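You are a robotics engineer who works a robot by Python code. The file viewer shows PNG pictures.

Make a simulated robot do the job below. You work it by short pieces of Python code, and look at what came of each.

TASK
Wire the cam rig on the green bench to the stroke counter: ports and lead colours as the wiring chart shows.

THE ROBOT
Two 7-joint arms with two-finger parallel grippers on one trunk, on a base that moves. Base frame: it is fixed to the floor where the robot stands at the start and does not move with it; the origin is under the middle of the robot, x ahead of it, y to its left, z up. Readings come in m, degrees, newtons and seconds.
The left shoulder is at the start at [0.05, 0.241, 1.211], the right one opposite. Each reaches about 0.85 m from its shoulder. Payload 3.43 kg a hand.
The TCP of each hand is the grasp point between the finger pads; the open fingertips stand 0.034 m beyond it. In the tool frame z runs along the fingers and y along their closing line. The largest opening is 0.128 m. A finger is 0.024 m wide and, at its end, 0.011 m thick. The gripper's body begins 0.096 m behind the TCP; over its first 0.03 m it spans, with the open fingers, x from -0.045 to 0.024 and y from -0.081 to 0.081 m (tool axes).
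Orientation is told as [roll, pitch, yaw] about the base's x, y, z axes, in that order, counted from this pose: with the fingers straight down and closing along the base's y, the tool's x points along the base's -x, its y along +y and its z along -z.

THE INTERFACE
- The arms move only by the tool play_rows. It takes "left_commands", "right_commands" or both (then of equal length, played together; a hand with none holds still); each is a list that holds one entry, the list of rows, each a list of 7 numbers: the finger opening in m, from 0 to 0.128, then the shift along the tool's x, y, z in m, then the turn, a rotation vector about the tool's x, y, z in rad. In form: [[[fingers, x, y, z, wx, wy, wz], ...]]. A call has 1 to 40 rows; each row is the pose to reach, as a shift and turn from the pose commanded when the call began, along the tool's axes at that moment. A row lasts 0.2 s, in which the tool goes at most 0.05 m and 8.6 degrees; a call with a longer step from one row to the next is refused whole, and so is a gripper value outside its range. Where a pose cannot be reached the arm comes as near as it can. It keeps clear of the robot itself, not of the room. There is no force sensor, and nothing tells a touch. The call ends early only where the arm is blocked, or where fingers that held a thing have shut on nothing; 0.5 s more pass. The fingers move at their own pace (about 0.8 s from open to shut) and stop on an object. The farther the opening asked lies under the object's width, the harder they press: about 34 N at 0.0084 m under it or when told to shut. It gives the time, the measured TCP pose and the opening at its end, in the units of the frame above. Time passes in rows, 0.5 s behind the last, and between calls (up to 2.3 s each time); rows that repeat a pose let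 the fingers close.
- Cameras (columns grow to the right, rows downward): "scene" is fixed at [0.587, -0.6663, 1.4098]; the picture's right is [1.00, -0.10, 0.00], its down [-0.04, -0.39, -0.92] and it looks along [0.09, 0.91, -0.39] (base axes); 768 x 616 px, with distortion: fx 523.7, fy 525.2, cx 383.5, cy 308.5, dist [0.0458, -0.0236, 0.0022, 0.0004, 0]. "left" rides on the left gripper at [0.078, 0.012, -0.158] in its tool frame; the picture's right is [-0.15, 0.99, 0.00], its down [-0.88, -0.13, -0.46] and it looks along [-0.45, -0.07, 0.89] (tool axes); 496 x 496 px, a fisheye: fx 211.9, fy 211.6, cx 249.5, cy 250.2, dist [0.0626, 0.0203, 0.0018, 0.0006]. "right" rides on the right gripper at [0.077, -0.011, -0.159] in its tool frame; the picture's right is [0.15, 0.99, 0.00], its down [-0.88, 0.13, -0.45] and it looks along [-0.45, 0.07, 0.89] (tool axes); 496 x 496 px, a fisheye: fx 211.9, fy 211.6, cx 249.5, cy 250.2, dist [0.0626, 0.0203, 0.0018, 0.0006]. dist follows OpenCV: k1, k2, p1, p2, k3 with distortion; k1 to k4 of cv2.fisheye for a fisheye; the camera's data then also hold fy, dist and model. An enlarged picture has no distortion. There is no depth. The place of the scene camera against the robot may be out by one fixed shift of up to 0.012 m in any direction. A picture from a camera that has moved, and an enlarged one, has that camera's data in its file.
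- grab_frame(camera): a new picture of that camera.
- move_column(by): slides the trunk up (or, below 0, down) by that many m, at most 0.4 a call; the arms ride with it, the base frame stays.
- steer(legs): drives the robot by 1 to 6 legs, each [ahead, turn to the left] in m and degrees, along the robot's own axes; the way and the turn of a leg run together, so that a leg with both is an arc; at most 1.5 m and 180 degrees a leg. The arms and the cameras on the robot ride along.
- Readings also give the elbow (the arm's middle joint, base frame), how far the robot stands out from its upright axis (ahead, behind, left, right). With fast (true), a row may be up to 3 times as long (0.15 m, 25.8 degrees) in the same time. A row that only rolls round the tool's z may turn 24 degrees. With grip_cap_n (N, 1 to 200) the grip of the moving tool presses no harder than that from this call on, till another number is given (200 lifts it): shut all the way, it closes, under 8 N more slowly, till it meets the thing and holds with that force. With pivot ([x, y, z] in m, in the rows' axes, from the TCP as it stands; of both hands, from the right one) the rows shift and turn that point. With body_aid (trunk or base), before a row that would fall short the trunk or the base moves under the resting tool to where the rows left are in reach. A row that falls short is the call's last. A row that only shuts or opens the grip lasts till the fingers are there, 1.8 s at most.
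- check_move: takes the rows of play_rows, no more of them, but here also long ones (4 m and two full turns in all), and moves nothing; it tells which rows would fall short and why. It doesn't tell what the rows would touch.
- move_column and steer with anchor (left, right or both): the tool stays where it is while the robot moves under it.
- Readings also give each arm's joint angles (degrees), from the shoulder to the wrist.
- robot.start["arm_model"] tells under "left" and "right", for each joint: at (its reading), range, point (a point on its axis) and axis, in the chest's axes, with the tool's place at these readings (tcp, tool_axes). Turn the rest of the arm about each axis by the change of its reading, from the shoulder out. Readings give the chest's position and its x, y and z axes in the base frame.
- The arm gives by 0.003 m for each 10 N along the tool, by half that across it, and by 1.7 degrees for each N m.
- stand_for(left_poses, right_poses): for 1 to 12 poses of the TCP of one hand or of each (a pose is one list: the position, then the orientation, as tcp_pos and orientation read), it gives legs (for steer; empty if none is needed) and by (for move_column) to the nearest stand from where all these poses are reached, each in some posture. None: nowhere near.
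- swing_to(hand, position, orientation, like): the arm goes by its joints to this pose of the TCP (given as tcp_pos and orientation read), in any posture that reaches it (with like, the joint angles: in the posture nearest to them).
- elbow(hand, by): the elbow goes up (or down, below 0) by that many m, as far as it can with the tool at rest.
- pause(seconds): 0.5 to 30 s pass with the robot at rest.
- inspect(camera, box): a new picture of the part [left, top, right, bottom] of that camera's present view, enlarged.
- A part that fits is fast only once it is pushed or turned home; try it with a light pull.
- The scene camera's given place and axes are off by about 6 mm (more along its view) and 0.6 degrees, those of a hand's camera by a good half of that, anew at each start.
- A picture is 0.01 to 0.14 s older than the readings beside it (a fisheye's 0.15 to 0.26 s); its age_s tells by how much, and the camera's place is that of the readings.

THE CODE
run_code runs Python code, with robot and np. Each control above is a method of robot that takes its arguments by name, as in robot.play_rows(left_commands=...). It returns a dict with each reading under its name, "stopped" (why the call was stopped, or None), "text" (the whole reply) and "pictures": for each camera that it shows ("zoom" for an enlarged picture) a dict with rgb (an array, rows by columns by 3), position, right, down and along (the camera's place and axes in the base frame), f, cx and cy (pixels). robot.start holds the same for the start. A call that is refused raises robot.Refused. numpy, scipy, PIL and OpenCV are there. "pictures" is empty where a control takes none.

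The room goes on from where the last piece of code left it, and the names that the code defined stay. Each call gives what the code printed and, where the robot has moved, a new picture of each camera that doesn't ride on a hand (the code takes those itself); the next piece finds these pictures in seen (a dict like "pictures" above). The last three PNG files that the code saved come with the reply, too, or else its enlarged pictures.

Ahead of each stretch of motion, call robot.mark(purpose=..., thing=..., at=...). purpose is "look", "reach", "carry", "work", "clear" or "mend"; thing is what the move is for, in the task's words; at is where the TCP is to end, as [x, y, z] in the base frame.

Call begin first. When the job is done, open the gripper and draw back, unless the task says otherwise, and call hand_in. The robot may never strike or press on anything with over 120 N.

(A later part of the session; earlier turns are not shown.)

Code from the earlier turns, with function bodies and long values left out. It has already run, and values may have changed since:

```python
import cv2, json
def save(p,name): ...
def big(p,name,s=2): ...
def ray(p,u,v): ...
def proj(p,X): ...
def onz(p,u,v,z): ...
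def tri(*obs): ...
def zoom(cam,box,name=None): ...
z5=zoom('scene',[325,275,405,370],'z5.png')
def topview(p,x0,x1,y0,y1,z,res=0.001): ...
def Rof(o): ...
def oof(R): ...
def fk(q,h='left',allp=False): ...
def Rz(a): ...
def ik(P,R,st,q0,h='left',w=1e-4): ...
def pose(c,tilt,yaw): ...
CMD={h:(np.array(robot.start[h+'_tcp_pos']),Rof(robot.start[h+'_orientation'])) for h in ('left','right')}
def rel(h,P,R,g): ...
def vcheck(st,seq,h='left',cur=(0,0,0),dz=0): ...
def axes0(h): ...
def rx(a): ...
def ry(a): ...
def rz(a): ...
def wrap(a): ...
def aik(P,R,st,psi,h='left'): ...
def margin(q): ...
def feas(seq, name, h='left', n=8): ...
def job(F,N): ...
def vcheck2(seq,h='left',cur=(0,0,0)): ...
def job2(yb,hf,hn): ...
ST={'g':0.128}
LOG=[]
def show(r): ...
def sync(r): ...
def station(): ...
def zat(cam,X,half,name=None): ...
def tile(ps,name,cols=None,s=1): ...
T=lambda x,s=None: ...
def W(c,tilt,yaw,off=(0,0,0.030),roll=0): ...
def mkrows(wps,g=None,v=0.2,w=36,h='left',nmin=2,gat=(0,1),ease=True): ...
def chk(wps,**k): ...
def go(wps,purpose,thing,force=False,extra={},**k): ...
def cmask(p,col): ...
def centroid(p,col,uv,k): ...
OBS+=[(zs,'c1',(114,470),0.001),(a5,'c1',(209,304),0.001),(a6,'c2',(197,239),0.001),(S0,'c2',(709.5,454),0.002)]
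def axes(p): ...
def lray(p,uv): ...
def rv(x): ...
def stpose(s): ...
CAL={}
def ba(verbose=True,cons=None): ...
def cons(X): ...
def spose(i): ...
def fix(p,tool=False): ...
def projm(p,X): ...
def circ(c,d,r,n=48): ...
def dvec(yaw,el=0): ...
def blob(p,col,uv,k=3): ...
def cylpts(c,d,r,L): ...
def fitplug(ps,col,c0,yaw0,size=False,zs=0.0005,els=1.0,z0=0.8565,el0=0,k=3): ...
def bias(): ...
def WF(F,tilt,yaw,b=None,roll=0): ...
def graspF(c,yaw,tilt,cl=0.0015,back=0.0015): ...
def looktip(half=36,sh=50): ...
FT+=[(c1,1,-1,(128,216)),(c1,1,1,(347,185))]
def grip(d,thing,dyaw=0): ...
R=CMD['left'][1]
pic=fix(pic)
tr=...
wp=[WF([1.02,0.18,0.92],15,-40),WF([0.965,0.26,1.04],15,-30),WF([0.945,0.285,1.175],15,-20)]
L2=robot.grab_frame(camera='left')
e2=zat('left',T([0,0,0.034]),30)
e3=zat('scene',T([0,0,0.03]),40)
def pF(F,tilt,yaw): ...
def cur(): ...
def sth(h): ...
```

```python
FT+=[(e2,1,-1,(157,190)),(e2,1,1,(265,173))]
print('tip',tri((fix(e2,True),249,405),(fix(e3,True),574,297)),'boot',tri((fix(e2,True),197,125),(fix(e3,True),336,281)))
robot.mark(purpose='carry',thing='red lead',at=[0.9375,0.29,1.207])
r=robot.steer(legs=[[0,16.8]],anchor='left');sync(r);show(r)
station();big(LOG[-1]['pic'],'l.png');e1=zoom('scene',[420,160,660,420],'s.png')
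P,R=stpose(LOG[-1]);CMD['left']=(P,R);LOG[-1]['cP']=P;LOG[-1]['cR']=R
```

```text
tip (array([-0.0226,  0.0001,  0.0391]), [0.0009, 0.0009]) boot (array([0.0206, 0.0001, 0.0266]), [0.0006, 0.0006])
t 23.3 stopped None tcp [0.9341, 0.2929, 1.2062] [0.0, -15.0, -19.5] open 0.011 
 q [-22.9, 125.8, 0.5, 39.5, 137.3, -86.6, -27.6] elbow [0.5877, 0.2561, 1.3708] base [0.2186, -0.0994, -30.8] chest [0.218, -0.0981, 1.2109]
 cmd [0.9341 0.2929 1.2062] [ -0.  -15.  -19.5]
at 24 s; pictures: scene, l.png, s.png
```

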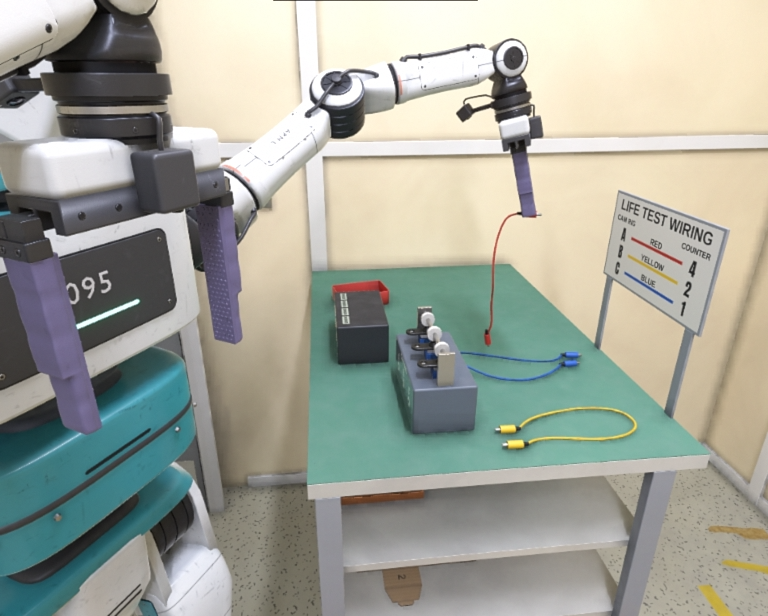

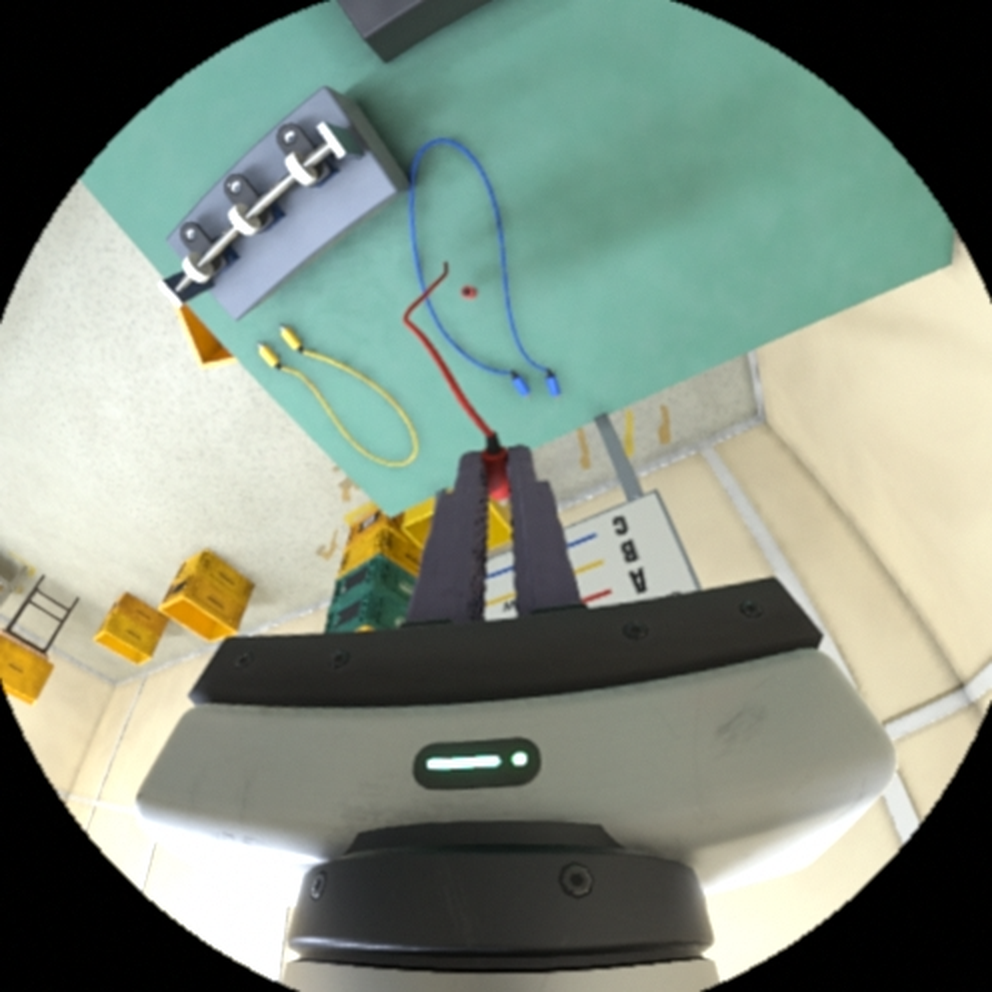

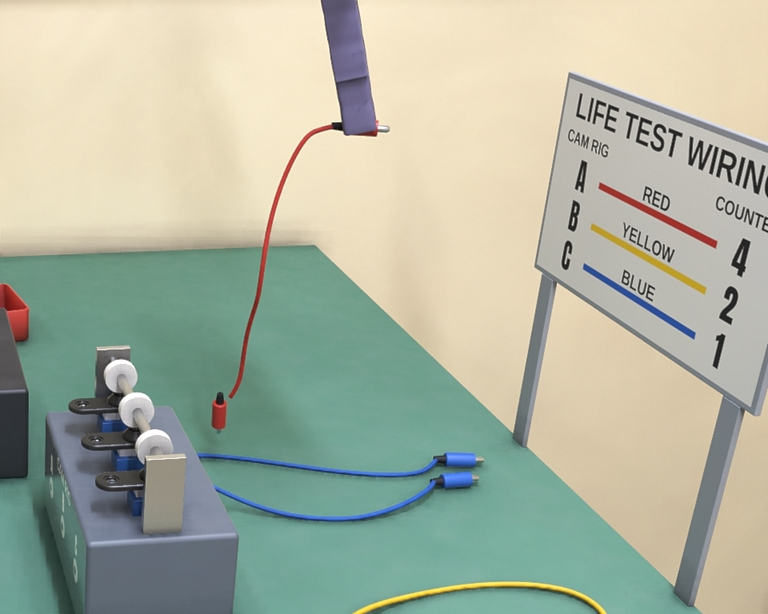

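```python
wp=[WF([0.88,0.32,1.28],15,-12),WF([0.77,0.31,1.315],15,-4),WF([0.695,0.22,1.28],15,0),WF([0.68,0.11,1.18],15,0)]
print(chk(wp+[WF([0.672,0.15,1.08],15,0),WF([0.66,0.235,0.92],15,0)],v=0.2))
r=go(wp,'carry','red lead',v=0.115)
station();big(LOG[-1]['pic'],'l.png');e1=zoom('scene',[270,200,510,490],'s.png')
f1=zat('left',[0.70,0.18,0.895],50,'t.png')
```

```text
(23, 'every row is in reach')
t 32.1 stopped None tcp [0.6704, 0.1112, 1.2132] [-0.1, -14.9, -0.1] open 0.011 
 q [34.5, 132.2, -5.8, 123.5, 126.5, -87.1, 51.0] elbow [0.4146, 0.3342, 1.3937] base [0.2186, -0.0994, -30.8] chest [0.218, -0.0981, 1.2108]
 cmd [0.6712 0.11   1.2128] [  0. -15.   0.]
at 33 s; pictures: scene, l.png, s.png, t.png
```

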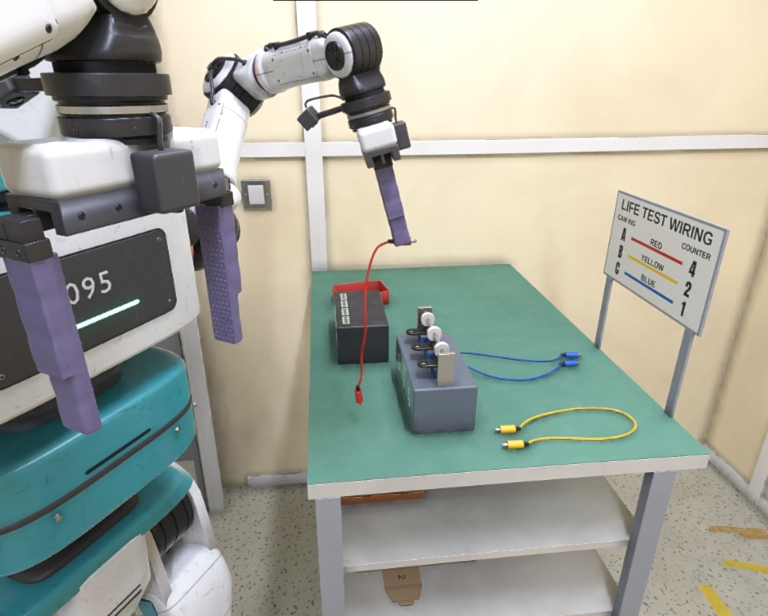

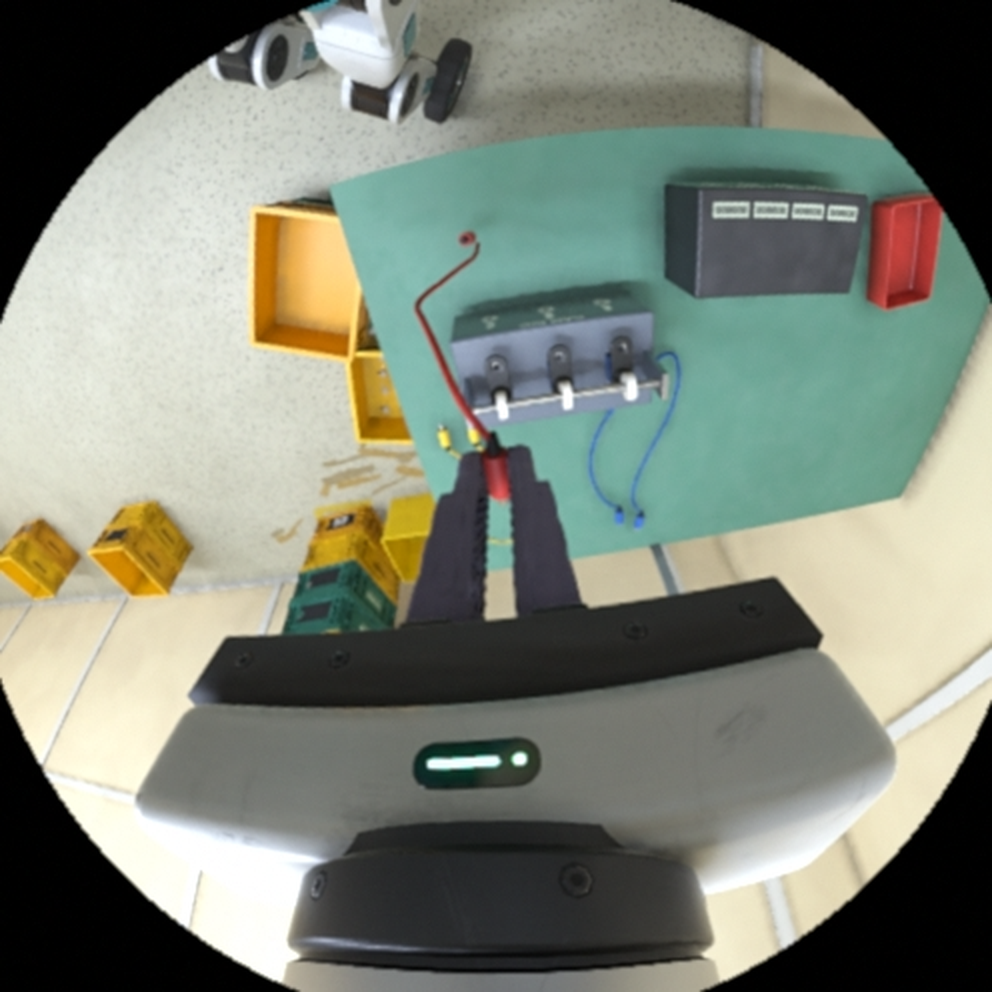

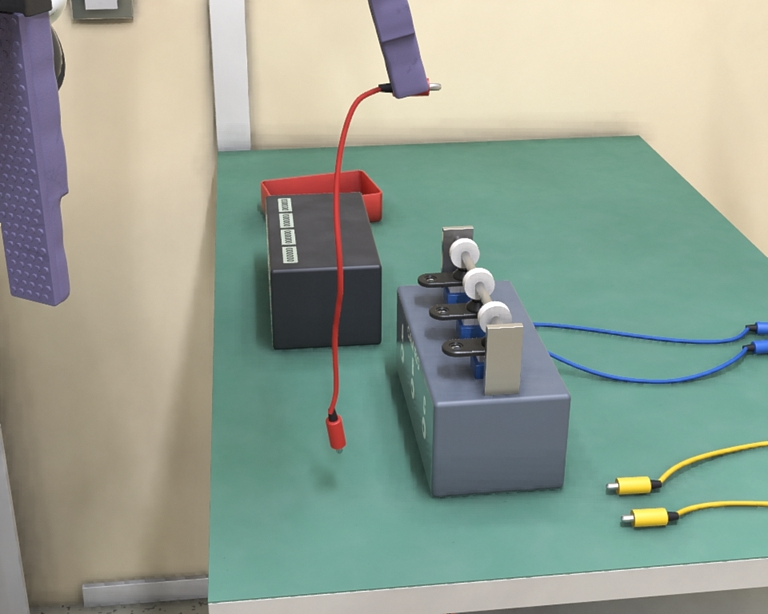

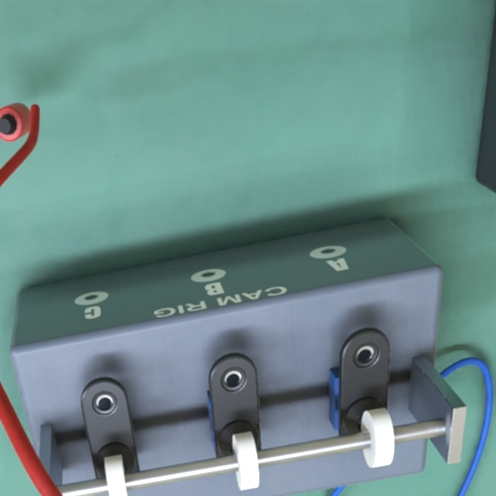

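```python
f2=zat('left',[0.70,0.18,0.895],40);f3=zat('scene',[0.706,0.18,0.895],32);f4=zat('scene',T([0,0,0.03]),32);f5=zat('left',T([0,0,0.034]),30)
f6=zat('left',[0.58,0.43,0.91],50)
tile([f2,f3],'t.png');tile([f5,f4],'u.png');tile([f6],'v.png',s=2)
```

```text
at 35 s; pictures: t.png, u.png, v.png
```

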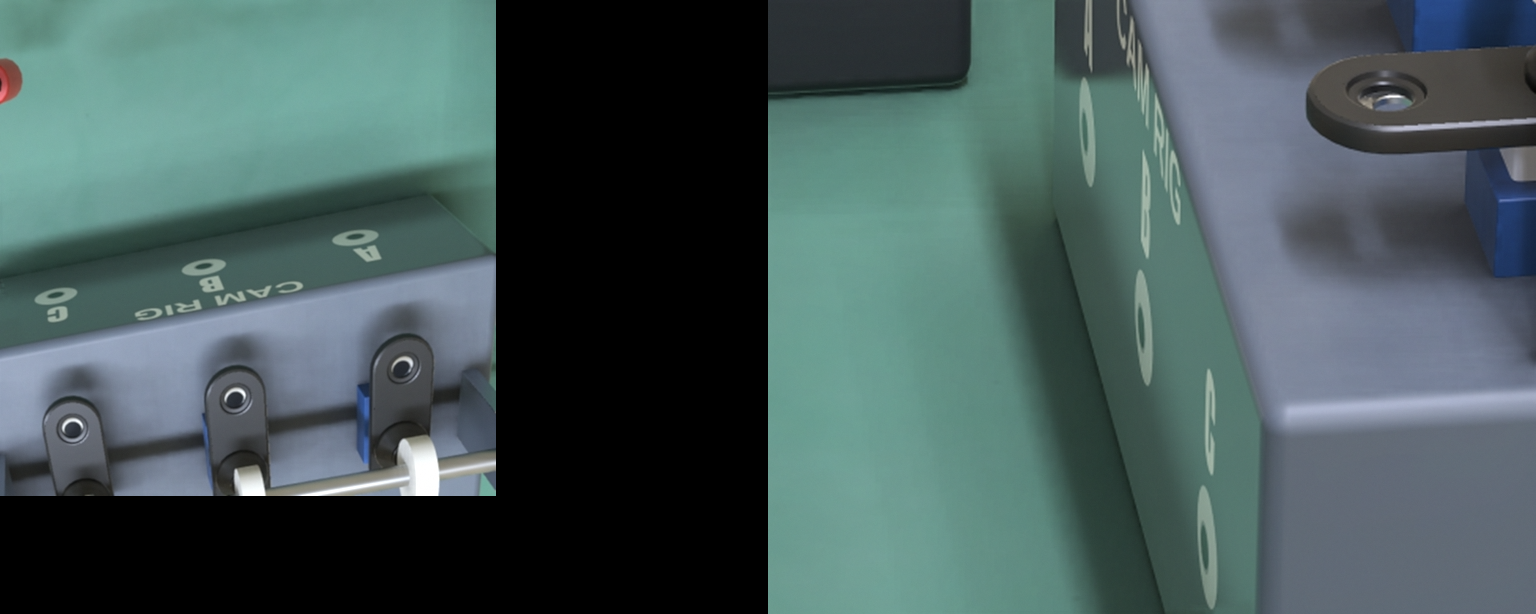

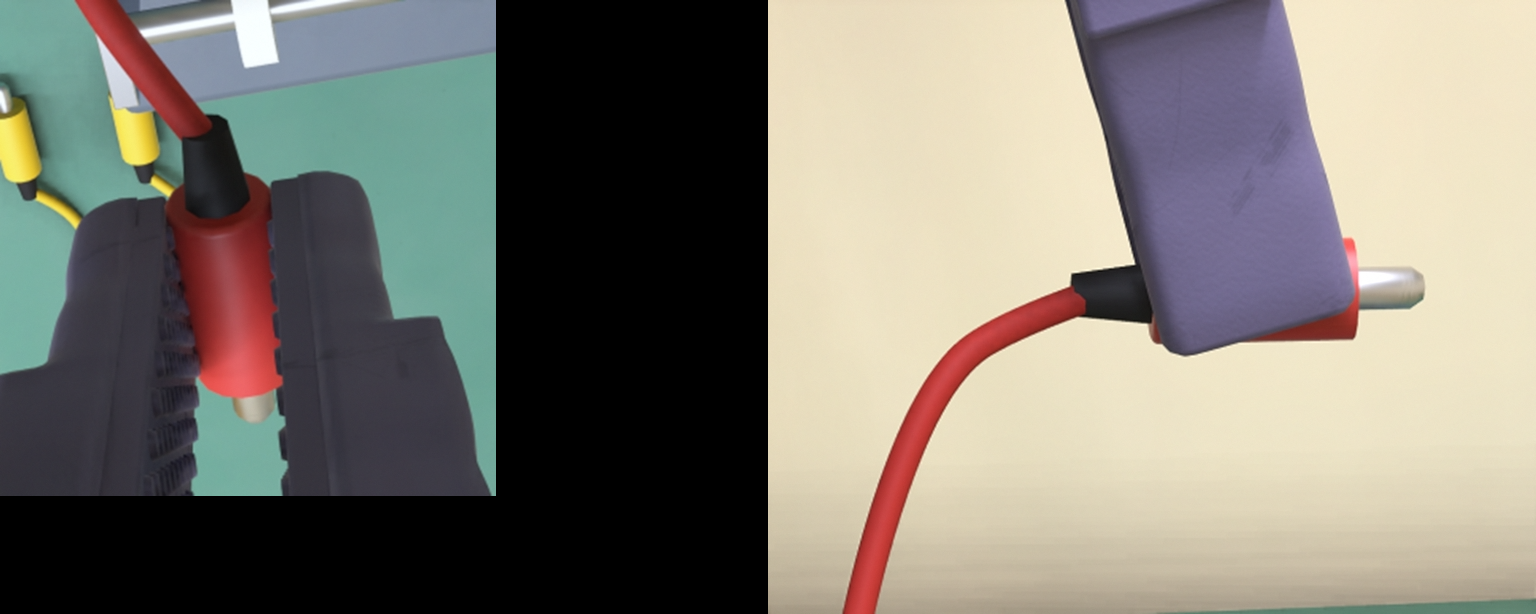

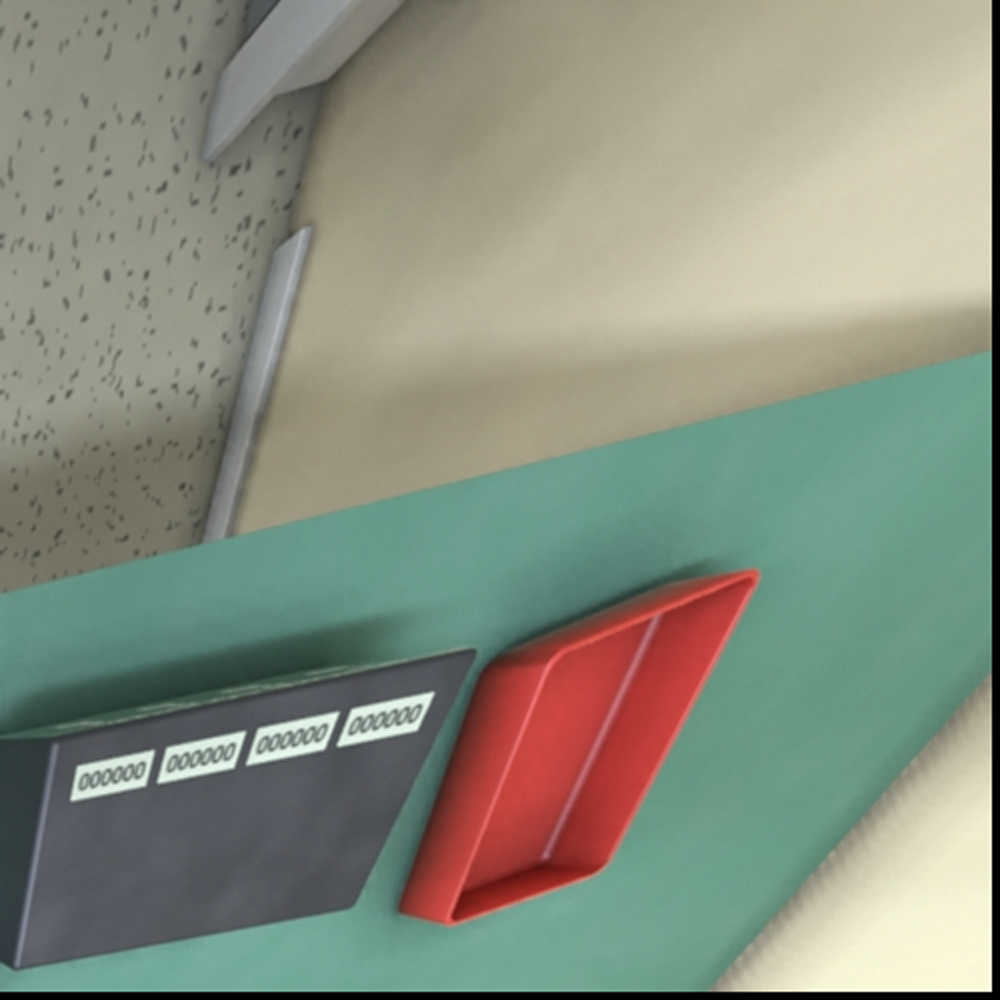

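```python
def ringc(p,uv,half,ret=False):
    g=cv2.cvtColor(np.asarray(p['rgb']).astype(np.uint8),cv2.COLOR_RGB2GRAY);u,v=[int(round(x)) for x in uv];hx,hy=half
    x0,y0=max(0,u-hx),max(0,v-hy);c=cv2.resize(g[y0:v+hy,x0:u+hx],None,fx=4,fy=4,interpolation=cv2.INTER_CUBIC)
    th=(np.percentile(c,97)+np.percentile(c,30))/2;m=(c>th).astype(np.uint8)
    n,lab,st,ce=cv2.connectedComponentsWithStats(m);i=1+np.argmin(np.linalg.norm(ce[1:]-[4*(u-x0),4*(v-y0)],axis=1)+1e4*(st[1:,4]<300))
    h=cv2.convexHull(np.argwhere(lab==i)[:,::-1].astype(np.float32).copy());M=cv2.moments(h)
    cc=(np.array([M['m10']/M['m00'],M['m01']/M['m00']])-1.5)/4+[x0,y0];print(uv,cc.round(1),st[i,2:4]/4);return cc
for z,d,hf in ((f2,dict(A=(355,238),B=(204,267),C=(55,297)),(30,14)),(f3,dict(A=(319,132),B=(376,327),C=(440,547)),(16,62))):
    for n,uv in d.items(): OBS.append((z,n,ringc(z,uv,hf),0.0004))
OBS.append((f5,'y2',centroid(f5,'y',(18,142),3),0.002))
OBS+=[(z5,'d4a',(240,316),0.0007),(z5,'d4b',(284,313),0.0007),(z5,'d1a',(222,119),0.0007),(z5,'d1b',(261,118),0.0007),(f6,'d4a',(38,383.5),0.0007),(f6,'d4b',(35,400.5),0.0007),(f6,'d1a',(217.5,345.5),0.0007),(f6,'d1b',(209,364.5),0.0007)]
FT+=[(f5,1,-1,(163,197)),(f5,1,1,(271,180))]
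def cons(X):
    zs_=np.array([X[n][2] for n in ('r2','b1','b2','y1','y2')]);c=list((zs_-zs_.mean())/0.0003)+[(X['c1'][2]-zs_.mean()+0.0065)/0.0005,(X['c2'][2]-zs_.mean()+0.0065)/0.0005]
    c+=[(X['A'][2]-X['C'][2])/0.0001]+list((X['A']+X['C']-2*X['B'])/0.0002)
    d=np.array([X[n][2] for n in ('d4a','d4b','d1a','d1b')]);c+=list((d-d.mean())/0.0002)
    if all(k in X for k in '1234'): c+=[(X['1'][2]-X['4'][2])/0.0001]+list((X['1']+X['3']-2*X['2'])/0.0002)+list((X['2']+X['4']-2*X['3'])/0.0002)
    return c
ba(cons=cons)
def inhand(z,uv,y=0.0):
    o,d=ray(fix(z,True),*uv);return o+d*(y-o[1])/d[1]
print('tip',inhand(f4,(655,287)),inhand(e3,(574,297)),'boot',inhand(f4,(305,295)),inhand(e3,(336,281)))
print('tip',tri((fix(f5,True),255,411),(fix(f4,True),655,287)),'boot',tri((fix(f5,True),204,131),(fix(f4,True),305,295)))
print('finger bottom',inhand(f4,(422,355),-0.012),inhand(f4,(580,311),-0.012),'front',inhand(f4,(576,240),-0.016),inhand(f4,(515,0),-0.016),'rear',inhand(f4,(367,262),-0.006),inhand(f4,(300,0),-0.006))
X=CAL['X'];d=X['A']-X['C'];print('rig yaw',np.degrees(np.arctan2(-d[0],d[1])));d=X['d1a']+X['d1b']-X['d4a']-X['d4b'];print('cnt yaw',np.degrees(np.arctan2(-d[0],d[1])))
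```

```text
(355, 238) [354.9 237.5] [45.75 15.5 ]
(204, 267) [203.5 267. ] [44.   16.25]
(55, 297) [ 55.4 295.9] [42.5  16.75]
(319, 132) [318.9 130.8] [ 16.25 108.25]
(376, 327) [375.4 325.9] [ 17.75 115.5 ]
(440, 547) [439.  545.6] [ 19.75 124.  ]
hand [ 0.0046  0.0001 -0.0027] [-0.1695 -0.0699  0.0733] scene [-0.0056  0.0042 -0.0018] [-0.3107  0.0574  0.356 ] ft [-0.0002  0.001  -0.    ]
[('r2', 'l', 1, np.float64(0.8)), ('c2', 's', None, np.float64(1.9)), ('y2', 'l', 6, np.float64(2.3))]
A [0.6912 0.2339 0.8913] [0.7 1.  1.2]
B [0.6929 0.1722 0.8913] [0.7 0.9 1.2]
C [0.6947 0.1105 0.8913] [0.7 0.8 1.2]
b1 [1.0813 0.3124 0.8559] [0.9 0.8 0.9]
b2 [1.0755 0.2726 0.856 ] [0.9 0.7 0.9]
c1 [ 0.5221 -0.0316  0.8494] [1.  1.2 1. ]
c2 [ 1.1706 -0.0133  0.8494] [1.9 1.3 1. ]
d1a [0.5817 0.5024 0.9415] [1.1 2.6 2.1]
d1b [0.5958 0.5029 0.9415] [1.1 2.6 2.1]
d4a [0.5852 0.3322 0.9415] [0.9 1.7 2.1]
d4b [0.5992 0.3329 0.9415] [0.9 1.7 2.1]
r1 [1.0563 0.1987 0.8573] [0.8 0.7 1. ]
r2 [1.0292 0.1675 0.8559] [0.7 0.6 0.9]
y1 [0.8607 0.0656 0.8558] [0.6 0.7 0.9]
y2 [0.8608 0.0245 0.8558] [0.6 0.6 0.9]
last station [0.6709 0.1104 1.2129] [ -0.0959 -14.8282  -0.0872] minus cmd [-0.0003  0.0004  0.0001]
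tip [-0.0217  0.      0.0385] [-0.0223  0.      0.0386] boot [0.0219 0.     0.0269] [0.0212 0.     0.0265]
tip (array([-0.0214, -0.0002,  0.0386]), [0.0003, 0.0003]) boot (array([ 0.0217, -0.0001,  0.0268]), [0.0002, 0.0002])
finger bottom [ 0.0098 -0.012   0.0349] [-0.0109 -0.012   0.035 ] front [-0.0123 -0.016   0.0247] [-0.0123 -0.016  -0.007 ] rear [ 0.0133 -0.006   0.0231] [ 0.013  -0.006  -0.0118]
rig yaw 1.6084154125244041
cnt yaw 1.1691092392086895
at 35 s; pictures: none, as the robot has not moved
```

```python
TIP=np.array([-0.0219,0,0.0381]);TILT=15.0;RY=1.6
def WT(Pt,yaw,b=None,tilt=None): return W(np.array(Pt)-(0 if b is None else b),TILT if tilt is None else tilt,yaw,off=TIP)
A=CAL['X']['A'];n=dvec(RY)
wp=[WF([0.68,0.112,1.14],15,0),WF([0.672,0.15,1.06],15,0),WF([0.659,0.215,0.945],15,1),WT(A-0.012*n,RY)]
r=go(wp,'carry','red lead',v=0.11)
station();big(LOG[-1]['pic'],'l.png')
g1=zat('left',T(TIP),30);g2=zat('scene',A-0.01*n,32);g3=zat('left',(CAL['X']['B']+CAL['X']['C'])/2,45);tile([g1,g2],'t.png');save(g3,'u.png')
print('tip',stpose(LOG[-1])[0]+stpose(LOG[-1])[1]@TIP)
```

```text
t 38.6 stopped None tcp [0.6474, 0.2339, 0.9225] [-0.1, -14.8, 1.8] open 0.011 
 q [48.3, 130.2, -84.9, 137.4, 73.0, -41.9, 51.7] elbow [0.3926, 0.3692, 1.3358] base [0.2186, -0.0994, -30.8] chest [0.218, -0.0982, 1.2108]
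 cmd [0.6482 0.2327 0.9224] [  0.  -15.    1.6]
tip [0.6783 0.2347 0.8909]
at 39 s; pictures: scene, l.png, t.png, u.png
```

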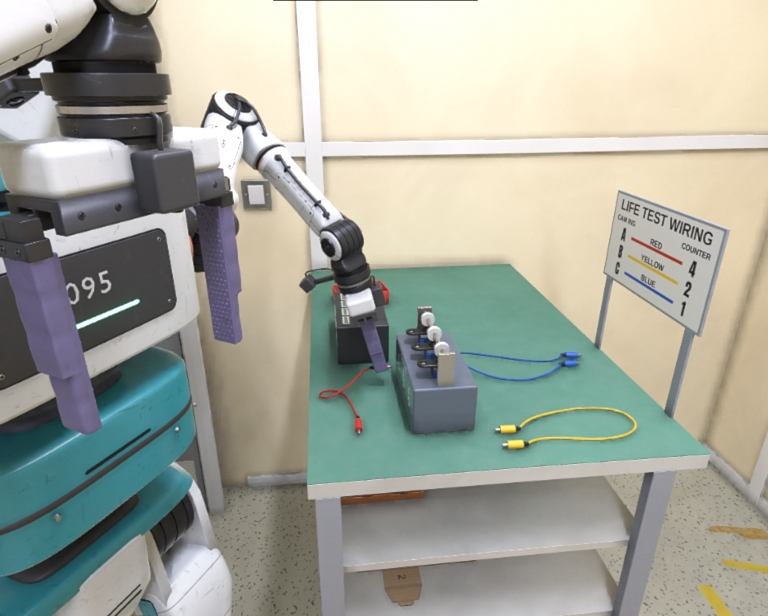

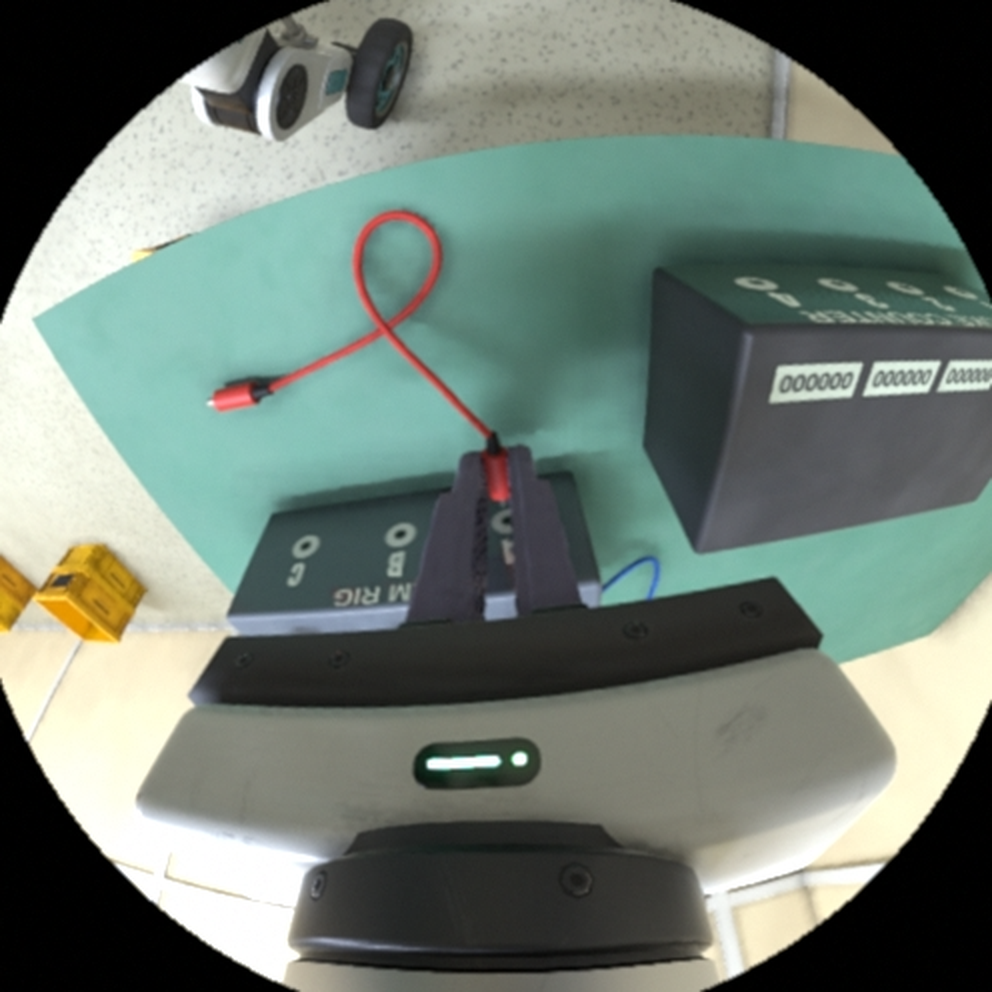

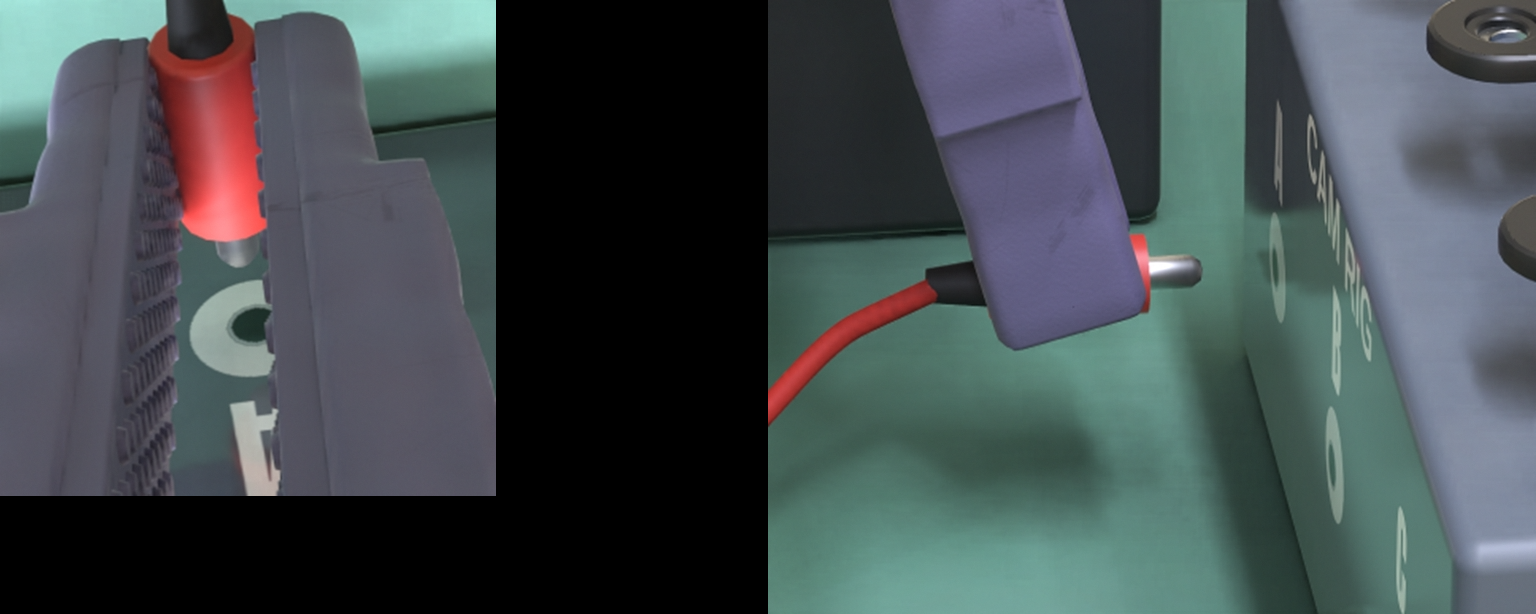

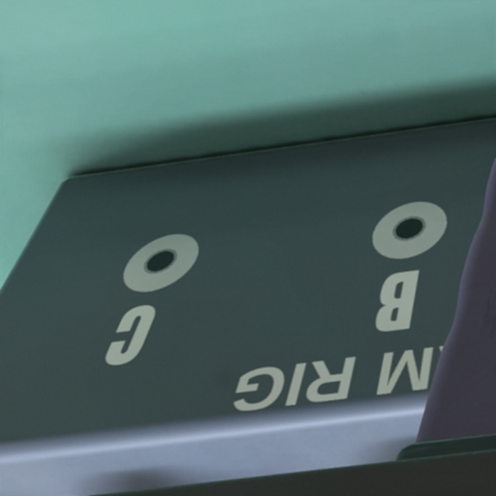

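```python
g4=zoom('left',[350,110,480,215]);g4.update(cam='left',st=len(LOG)-1);tile([g4],'u.png',s=2)
g5=zoom('left',[90,165,160,235]);g5.update(cam='left',st=len(LOG)-1)
OBS+=[(g3,'B',ringc(g3,(409,230),(45,36)),0.0003),(g3,'C',ringc(g3,(161,263),(45,36)),0.0003),(g1,'A',(252,325),0.0003)]
def align(zl,zc,tl,tc,pl,pc,yaw):
    t,e1=tri((fix(zl),*tl),(fix(zc),*tc));p,e2=tri((fix(zl),*pl),(fix(zc),*pc));P,R=spose(zl['st'])
    print('tip',t,e1,'in tool',R.T@(t-P),'port',p,e2,'port-tip (along,left,up) mm',(Rz(yaw).T@(p-t)*1000).round(2));return p-t
ba(cons=cons)
d=align(g1,g2,(237,256),(433,270),(252,325),ringc(g2,(509,267),(16,60)),RY)
P,R=spose(len(LOG)-1);print('model',Rz(RY).T@(CAL['X']['A']-P-R@TIP)*1000, proj(fix(g1,True),TIP))
X=CAL['X'];dd=X['A']-X['C'];print('rig yaw',np.degrees(np.arctan2(-dd[0],dd[1])))
```

```text
(409, 230) [409.1 229.8] [74.5  56.75]
(161, 263) [160.4 262.7] [75.  57.5]
hand [ 0.0047 -0.0001 -0.0027] [-0.2163 -0.0864  0.0898] scene [-0.0058  0.0044 -0.002 ] [-0.3286  0.0126  0.3582] ft [-0.0002  0.001  -0.    ]
[('r2', 'l', 1, np.float64(0.8)), ('c2', 's', None, np.float64(1.9)), ('y2', 'l', 6, np.float64(1.7))]
A [0.6913 0.2348 0.8904] [0.6 0.5 0.9]
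B [0.6932 0.173  0.8904] [0.6 0.5 0.9]
C [0.6951 0.1113 0.8904] [0.6 0.5 0.9]
b1 [1.0816 0.3125 0.8558] [0.9 0.8 0.9]
b2 [1.0757 0.2726 0.8559] [0.9 0.7 0.9]
c1 [ 0.5223 -0.0317  0.8492] [1.  1.2 1. ]
c2 [ 1.171  -0.0133  0.8493] [1.9 1.3 1. ]
d1a [0.5818 0.5045 0.9403] [1.  1.9 1.8]
d1b [0.5959 0.5049 0.9403] [1.  1.9 1.8]
d4a [0.5853 0.3336 0.9403] [0.8 1.3 1.8]
d4b [0.5993 0.3343 0.9403] [0.9 1.3 1.8]
r1 [1.0565 0.1987 0.8573] [0.8 0.7 1. ]
r2 [1.0294 0.1675 0.8558] [0.7 0.6 0.9]
y1 [0.8609 0.0656 0.8557] [0.6 0.6 0.9]
y2 [0.861  0.0246 0.8557] [0.6 0.6 0.9]
last station [0.6474 0.2336 0.9223] [ -0.1018 -14.7643   1.7062] minus cmd [-0.0008  0.0009 -0.0001]
(509, 267) [509.1 267.4] [ 17.25 109.25]
tip [0.6784 0.2341 0.8905] [0.0004, 0.0004] in tool [-0.0219 -0.0003  0.0387] port [0.6913 0.2347 0.8902] [0.0001, 0.0001] port-tip (along,left,up) mm [12.83  0.24 -0.29]
model [13.0634 -0.0515 -0.6092] [240.4514 260.0687]
rig yaw 1.7393466674522413
at 39 s; pictures: u.png
```

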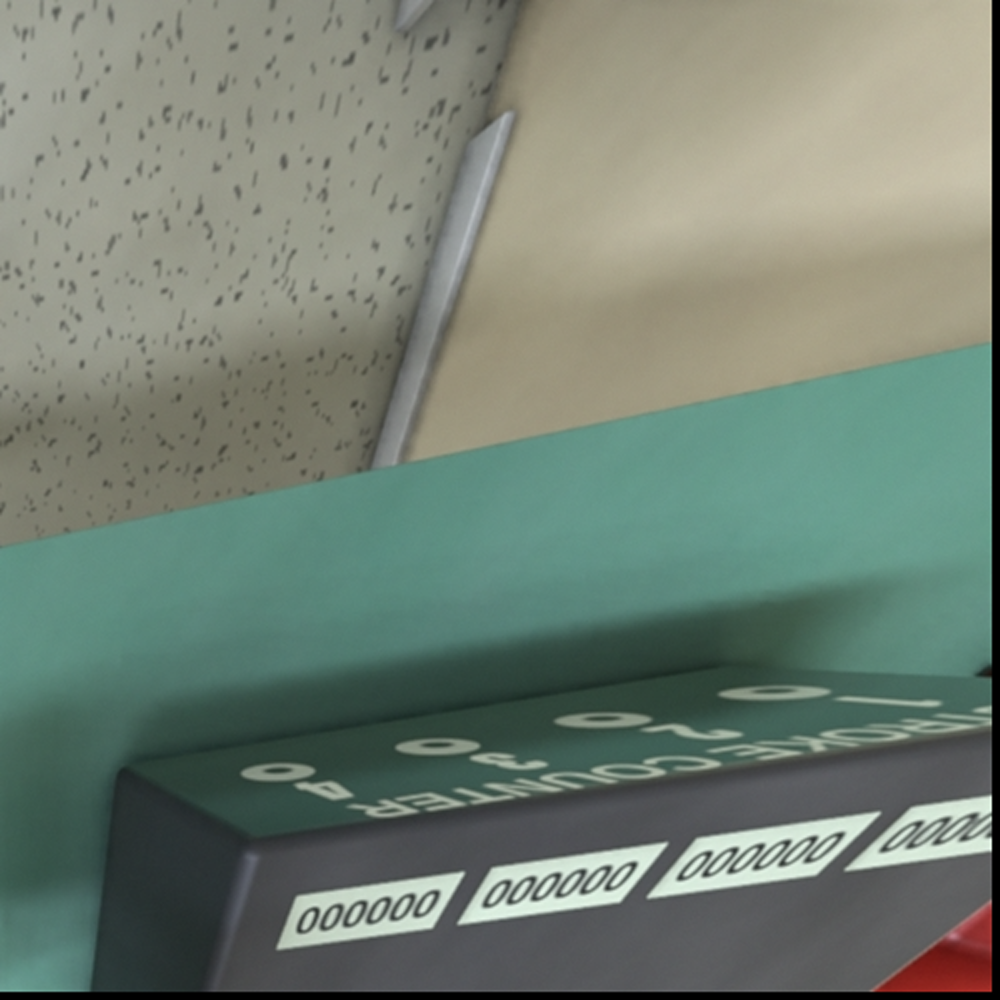

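```python
RY=1.7;n=dvec(RY)
def shift(ds,purpose,thing,v=0.02,**k):
    P,R=CMD['left'];return go([(P+np.array(d),R) for d in ds],purpose,thing,v=v,**k)
lat=np.array([0,0.0002,-0.0003])
r=shift([lat+0.008*n,lat+0.0232*n],'work','red lead plug into cam rig port A')
def lookport(Pt,sh=32):
    station();zl=zat('left',T(TIP),30);zc=zat('scene',Pt-[0.01,0,0],sh);tile([zl,zc],'t.png');P,R=spose(len(LOG)-1);t=P+R@TIP
    print('tip',t,'tip-port',(t-Pt)*1000,'tip-cmd',(t-CMD['left'][0]-CMD['left'][1]@TIP)*1000,oof(R).round(2));return zl,zc
h1,h2=lookport(A)
```

```text
t 40.4 stopped None tcp [0.6652, 0.2351, 0.9223] [0.1, -13.9, 1.9] open 0.011 
 q [47.6, 126.8, -81.7, 133.7, 76.7, -44.3, 50.1] elbow [0.409, 0.3727, 1.3277] base [0.2185, -0.0994, -30.8] chest [0.2167, -0.0967, 1.2105]
 cmd [0.6714 0.2336 0.9221] [  0.  -15.    1.6]
!!!! clock: 40.4
left_tcp_pos: [0.6652, 0.2351, 0.9223]
left_orientation: [0.1, -13.9, 1.9]
left_opening: 0.011
left_joint angles: [47.6, 126.8, -81.7, 133.7, 76.7, -44.3, 50.1]
left_elbow: [0.409, 0.3727, 1.3277]
right_tcp_pos: [0.4456, -0.2969, 1.2322]
right_orientation: [0.0, -0.2, -30.7]
right_opening: 0.128
right_joint angles: [115.4, 19.9, -66.5, 105.0, -56.3, 111.9, -82.9]
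right_elbow: [0.3203, -0.5407, 1.3433]
left joints allow a turn about the tool's z of: [360.0, -130.0]
trunk travel left (down, up): [-0.382, 0.019]
robot x, y, heading: [0.2185, -0.0994, -30.8]
stands out: [0.378, 0.28, 0.569, 0.393]
chest position: [0.2167, -0.0967, 1.2105]
chest axes: [[0.8598, -0.5106, 0.0011], [0.5106, 0.8598, 0.0007], [-0.0013, 0.0, 1.0]]
tip [0.6958 0.2355 0.8904] tip-port [ 4.5693  1.5651 -0.9009] tip-cmd [-6.6252  1.0119 -0.6009] [  0.1  -13.85   1.9 ]
at 40 s; pictures: scene, t.png
```

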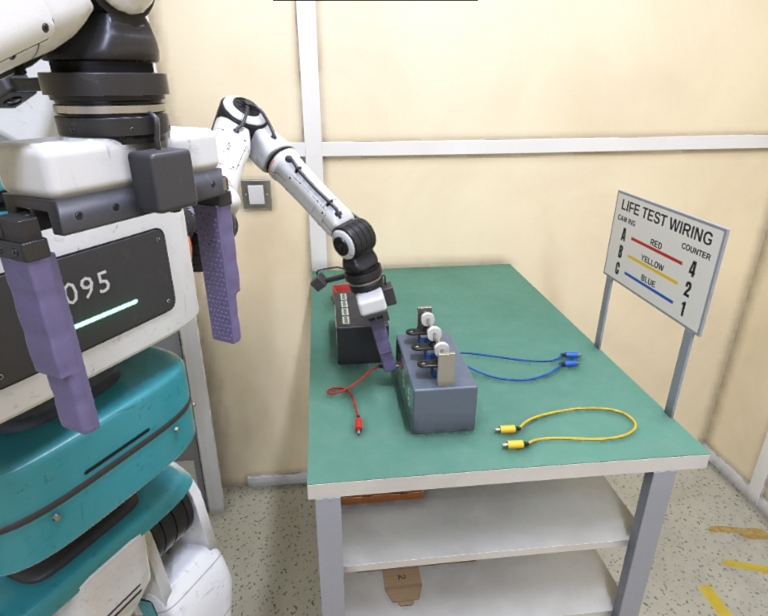

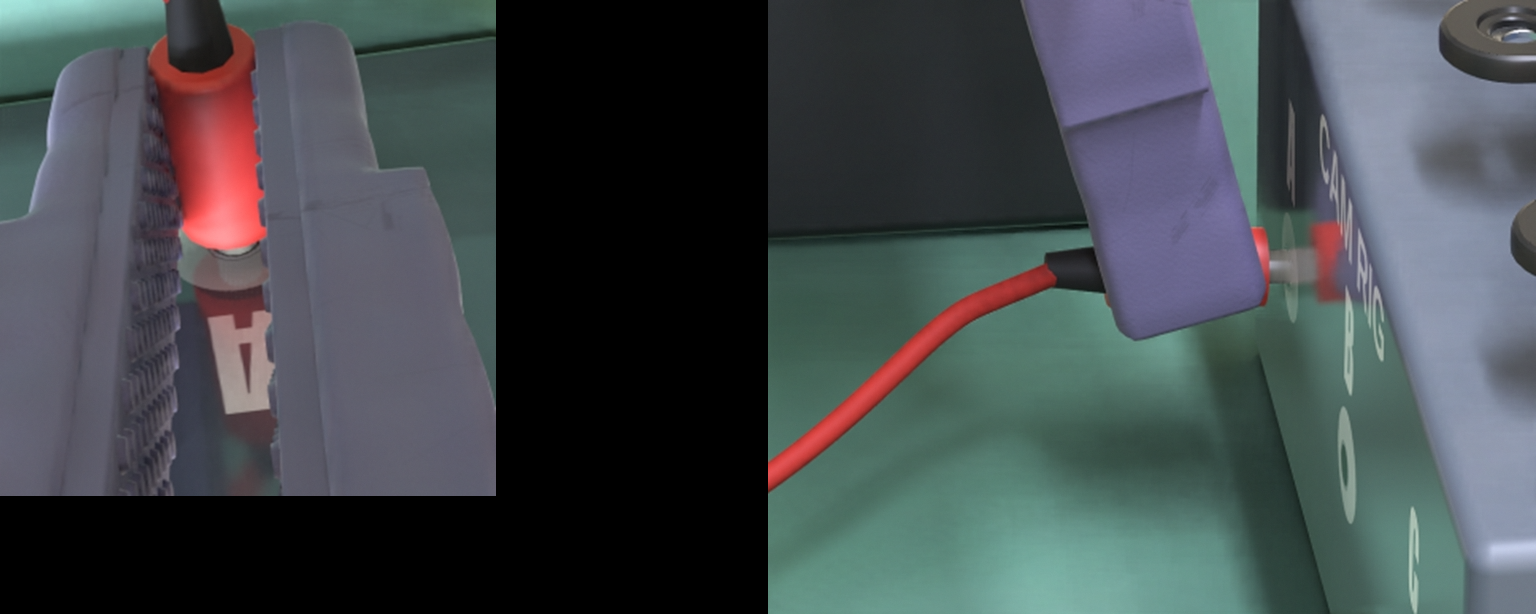

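```python
A=CAL['X']['A']
h3=zat('left',T(TIP),20);h4=zat('scene',A-[0.005,0,0],20);tile([h3,h4],'t.png')
print(ringc(h2,(579,464),(16,64)),proj(fix(h2),CAL['X']['B']),ringc(g2,(566,464),(16,64)),proj(fix(g2),CAL['X']['B']))
p=robot.grab_frame(camera='left')['pictures']['left'];print(p['position'],LOG[-1]['pic']['position'])
print('boot',inhand(h2,(277,270)),inhand(g2,(158,286)),'front',inhand(h2,(497,266)),inhand(g2,(379,273)))
```

```text
(579, 464) [578.6 464.7] [ 18.25 117.  ]
(566, 464) [566.3 463.3] [ 18. 117.]
[578.6197 464.665 ] [579.3626 463.8013] [566.2735 463.2836] [566.9626 463.8013]
[0.5517 0.2417 1.0567] [0.5517 0.2417 1.0567]
boot [0.0212 0.     0.0255] [0.0216 0.     0.027 ] front [-0.0138  0.      0.036 ] [-0.0136  0.      0.0363]
at 40 s; pictures: t.png
```

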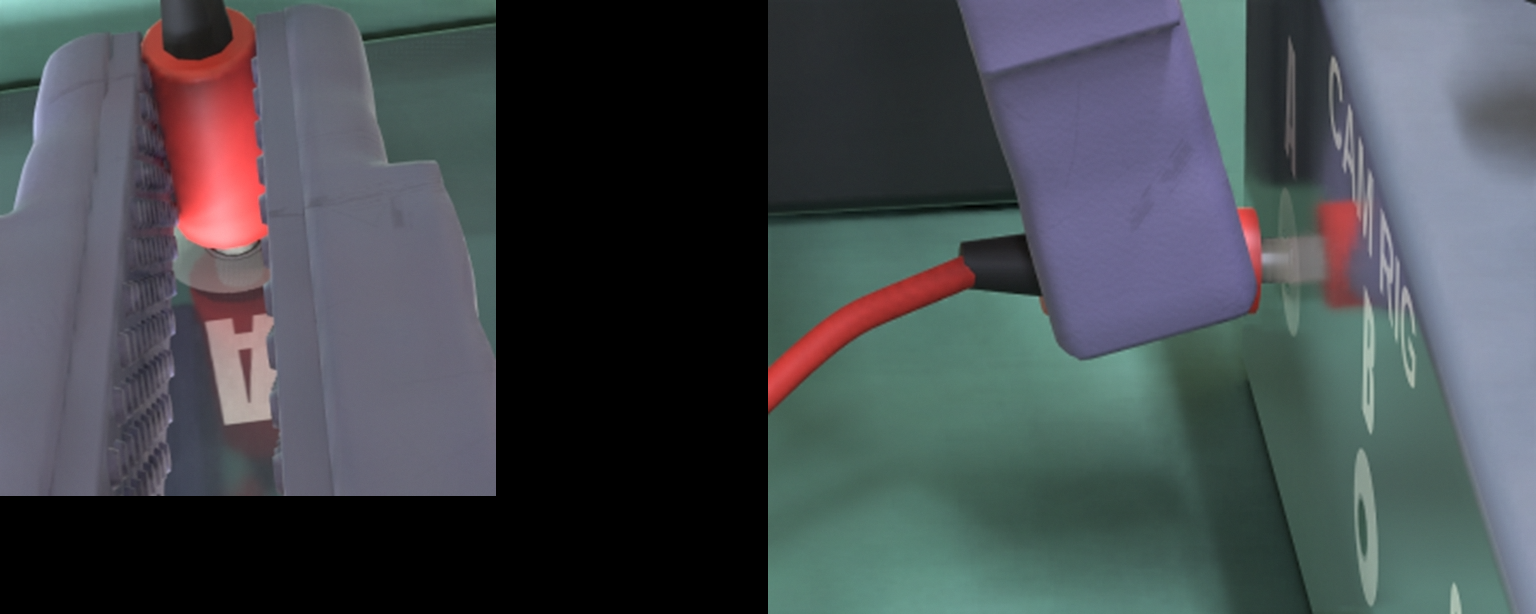

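```python
def push(d,dtilt,purpose,thing,v=0.012,nmin=3,dyaw=0):
    P,R=CMD['left'];t=P+R@TIP+np.array(d);o=oof(R);R2=Rof([o[0],o[1]-dtilt,o[2]+dyaw])
    return go([(t-R2@TIP,R2)],purpose,thing,v=v,nmin=nmin,ease=False)
_go=go
def go(wps,purpose,thing,force=False,extra={},**k):
    rows,g=mkrows(wps,**k);assert len(rows)<=40,len(rows)
    c=robot.check_move(left_commands=[rows])['text']
    if 'every row' not in c and not force: raise RuntimeError(c)
    robot.mark(purpose=purpose,thing=thing,at=[round(float(x),4) for x in wps[-1][0]])
    r=robot.play_rows(left_commands=[rows],**extra);ST['g']=g
    CMD['left']=(np.array(wps[-1][0],float),wps[-1][1]);show(r)
    if r['stopped'] or np.linalg.norm(CMD['left'][0]-r['left_tcp_pos'])>0.015: print('!!!!',r['text'])
    return r
r=push(0.004*n+[0,0,-0.0003],2.5,'work','red lead plug into cam rig port A')
h1,h2=lookport(A,20)
```

```text
t 41.4 stopped None tcp [0.6702, 0.2354, 0.9208] [0.2, -16.9, 1.7] open 0.011 
 q [48.4, 127.5, -83.9, 135.0, 71.0, -41.9, 53.6] elbow [0.4057, 0.3705, 1.3258] base [0.2186, -0.0994, -30.8] chest [0.2171, -0.0967, 1.2104]
 cmd [0.674  0.2337 0.9204] [  0.  -17.5   1.6]
tip [0.7016 0.2351 0.8907] tip-port [10.2903  0.386   0.3186] tip-cmd [-4.7538  0.5461  0.0563] [  0.17 -16.83   1.71]
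at 41 s; pictures: scene, t.png
```

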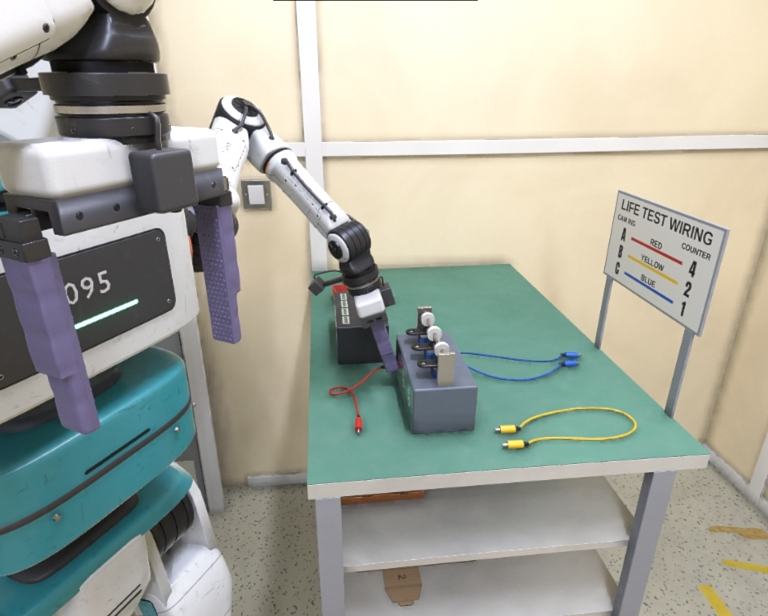

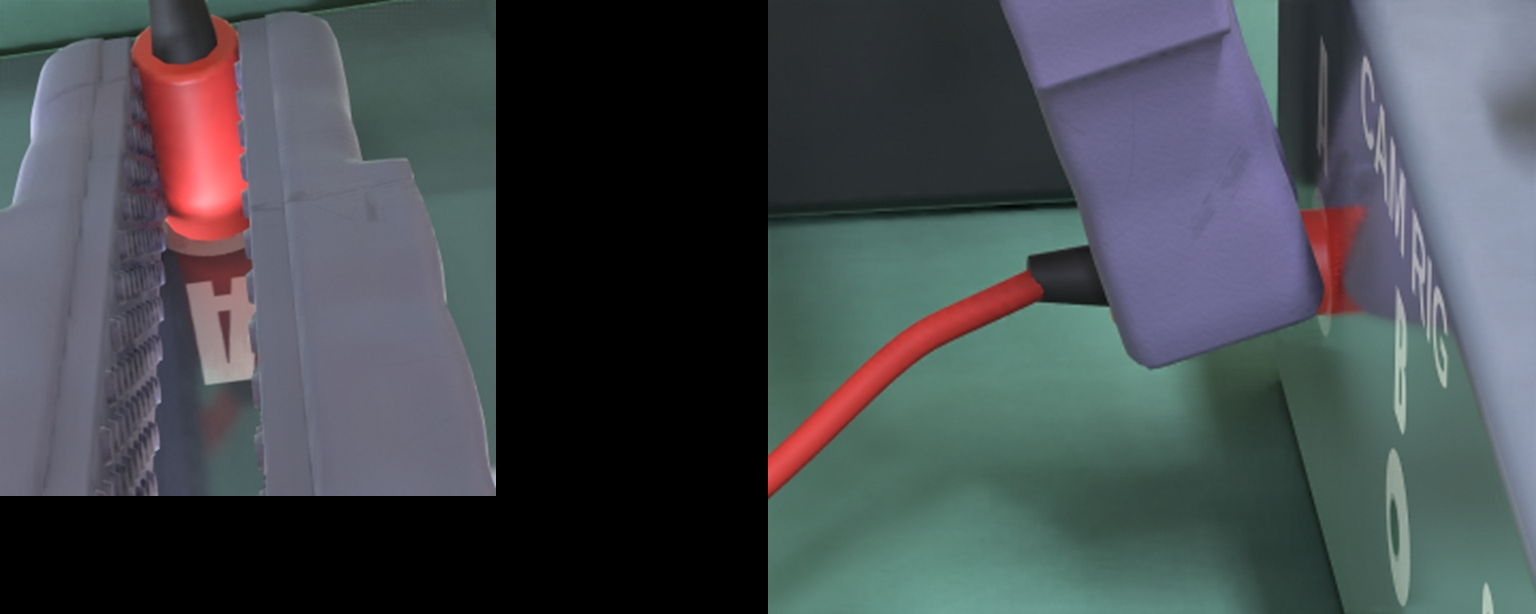

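```python
r=push(-0.0056*n,0,'work','red lead plug in cam rig port A, light pull',nmin=2)
i1,i2=lookport(A,20)
```

```text
t 42.1 stopped None tcp [0.6699, 0.2356, 0.9206] [-0.1, -17.4, 1.6] open 0.011 
 q [48.5, 128.1, -84.5, 135.5, 69.9, -41.0, 54.1] elbow [0.4038, 0.3718, 1.3265] base [0.2187, -0.0994, -30.8] chest [0.2178, -0.0963, 1.2105]
 cmd [0.6684 0.2335 0.9204] [  0.  -17.5   1.6]
tip [0.7012 0.2353 0.8909] tip-port [9.8625 0.5342 0.4475] tip-cmd [0.4159 0.8605 0.1851] [ -0.03 -17.39   1.6 ]
at 42 s; pictures: scene, t.png
```

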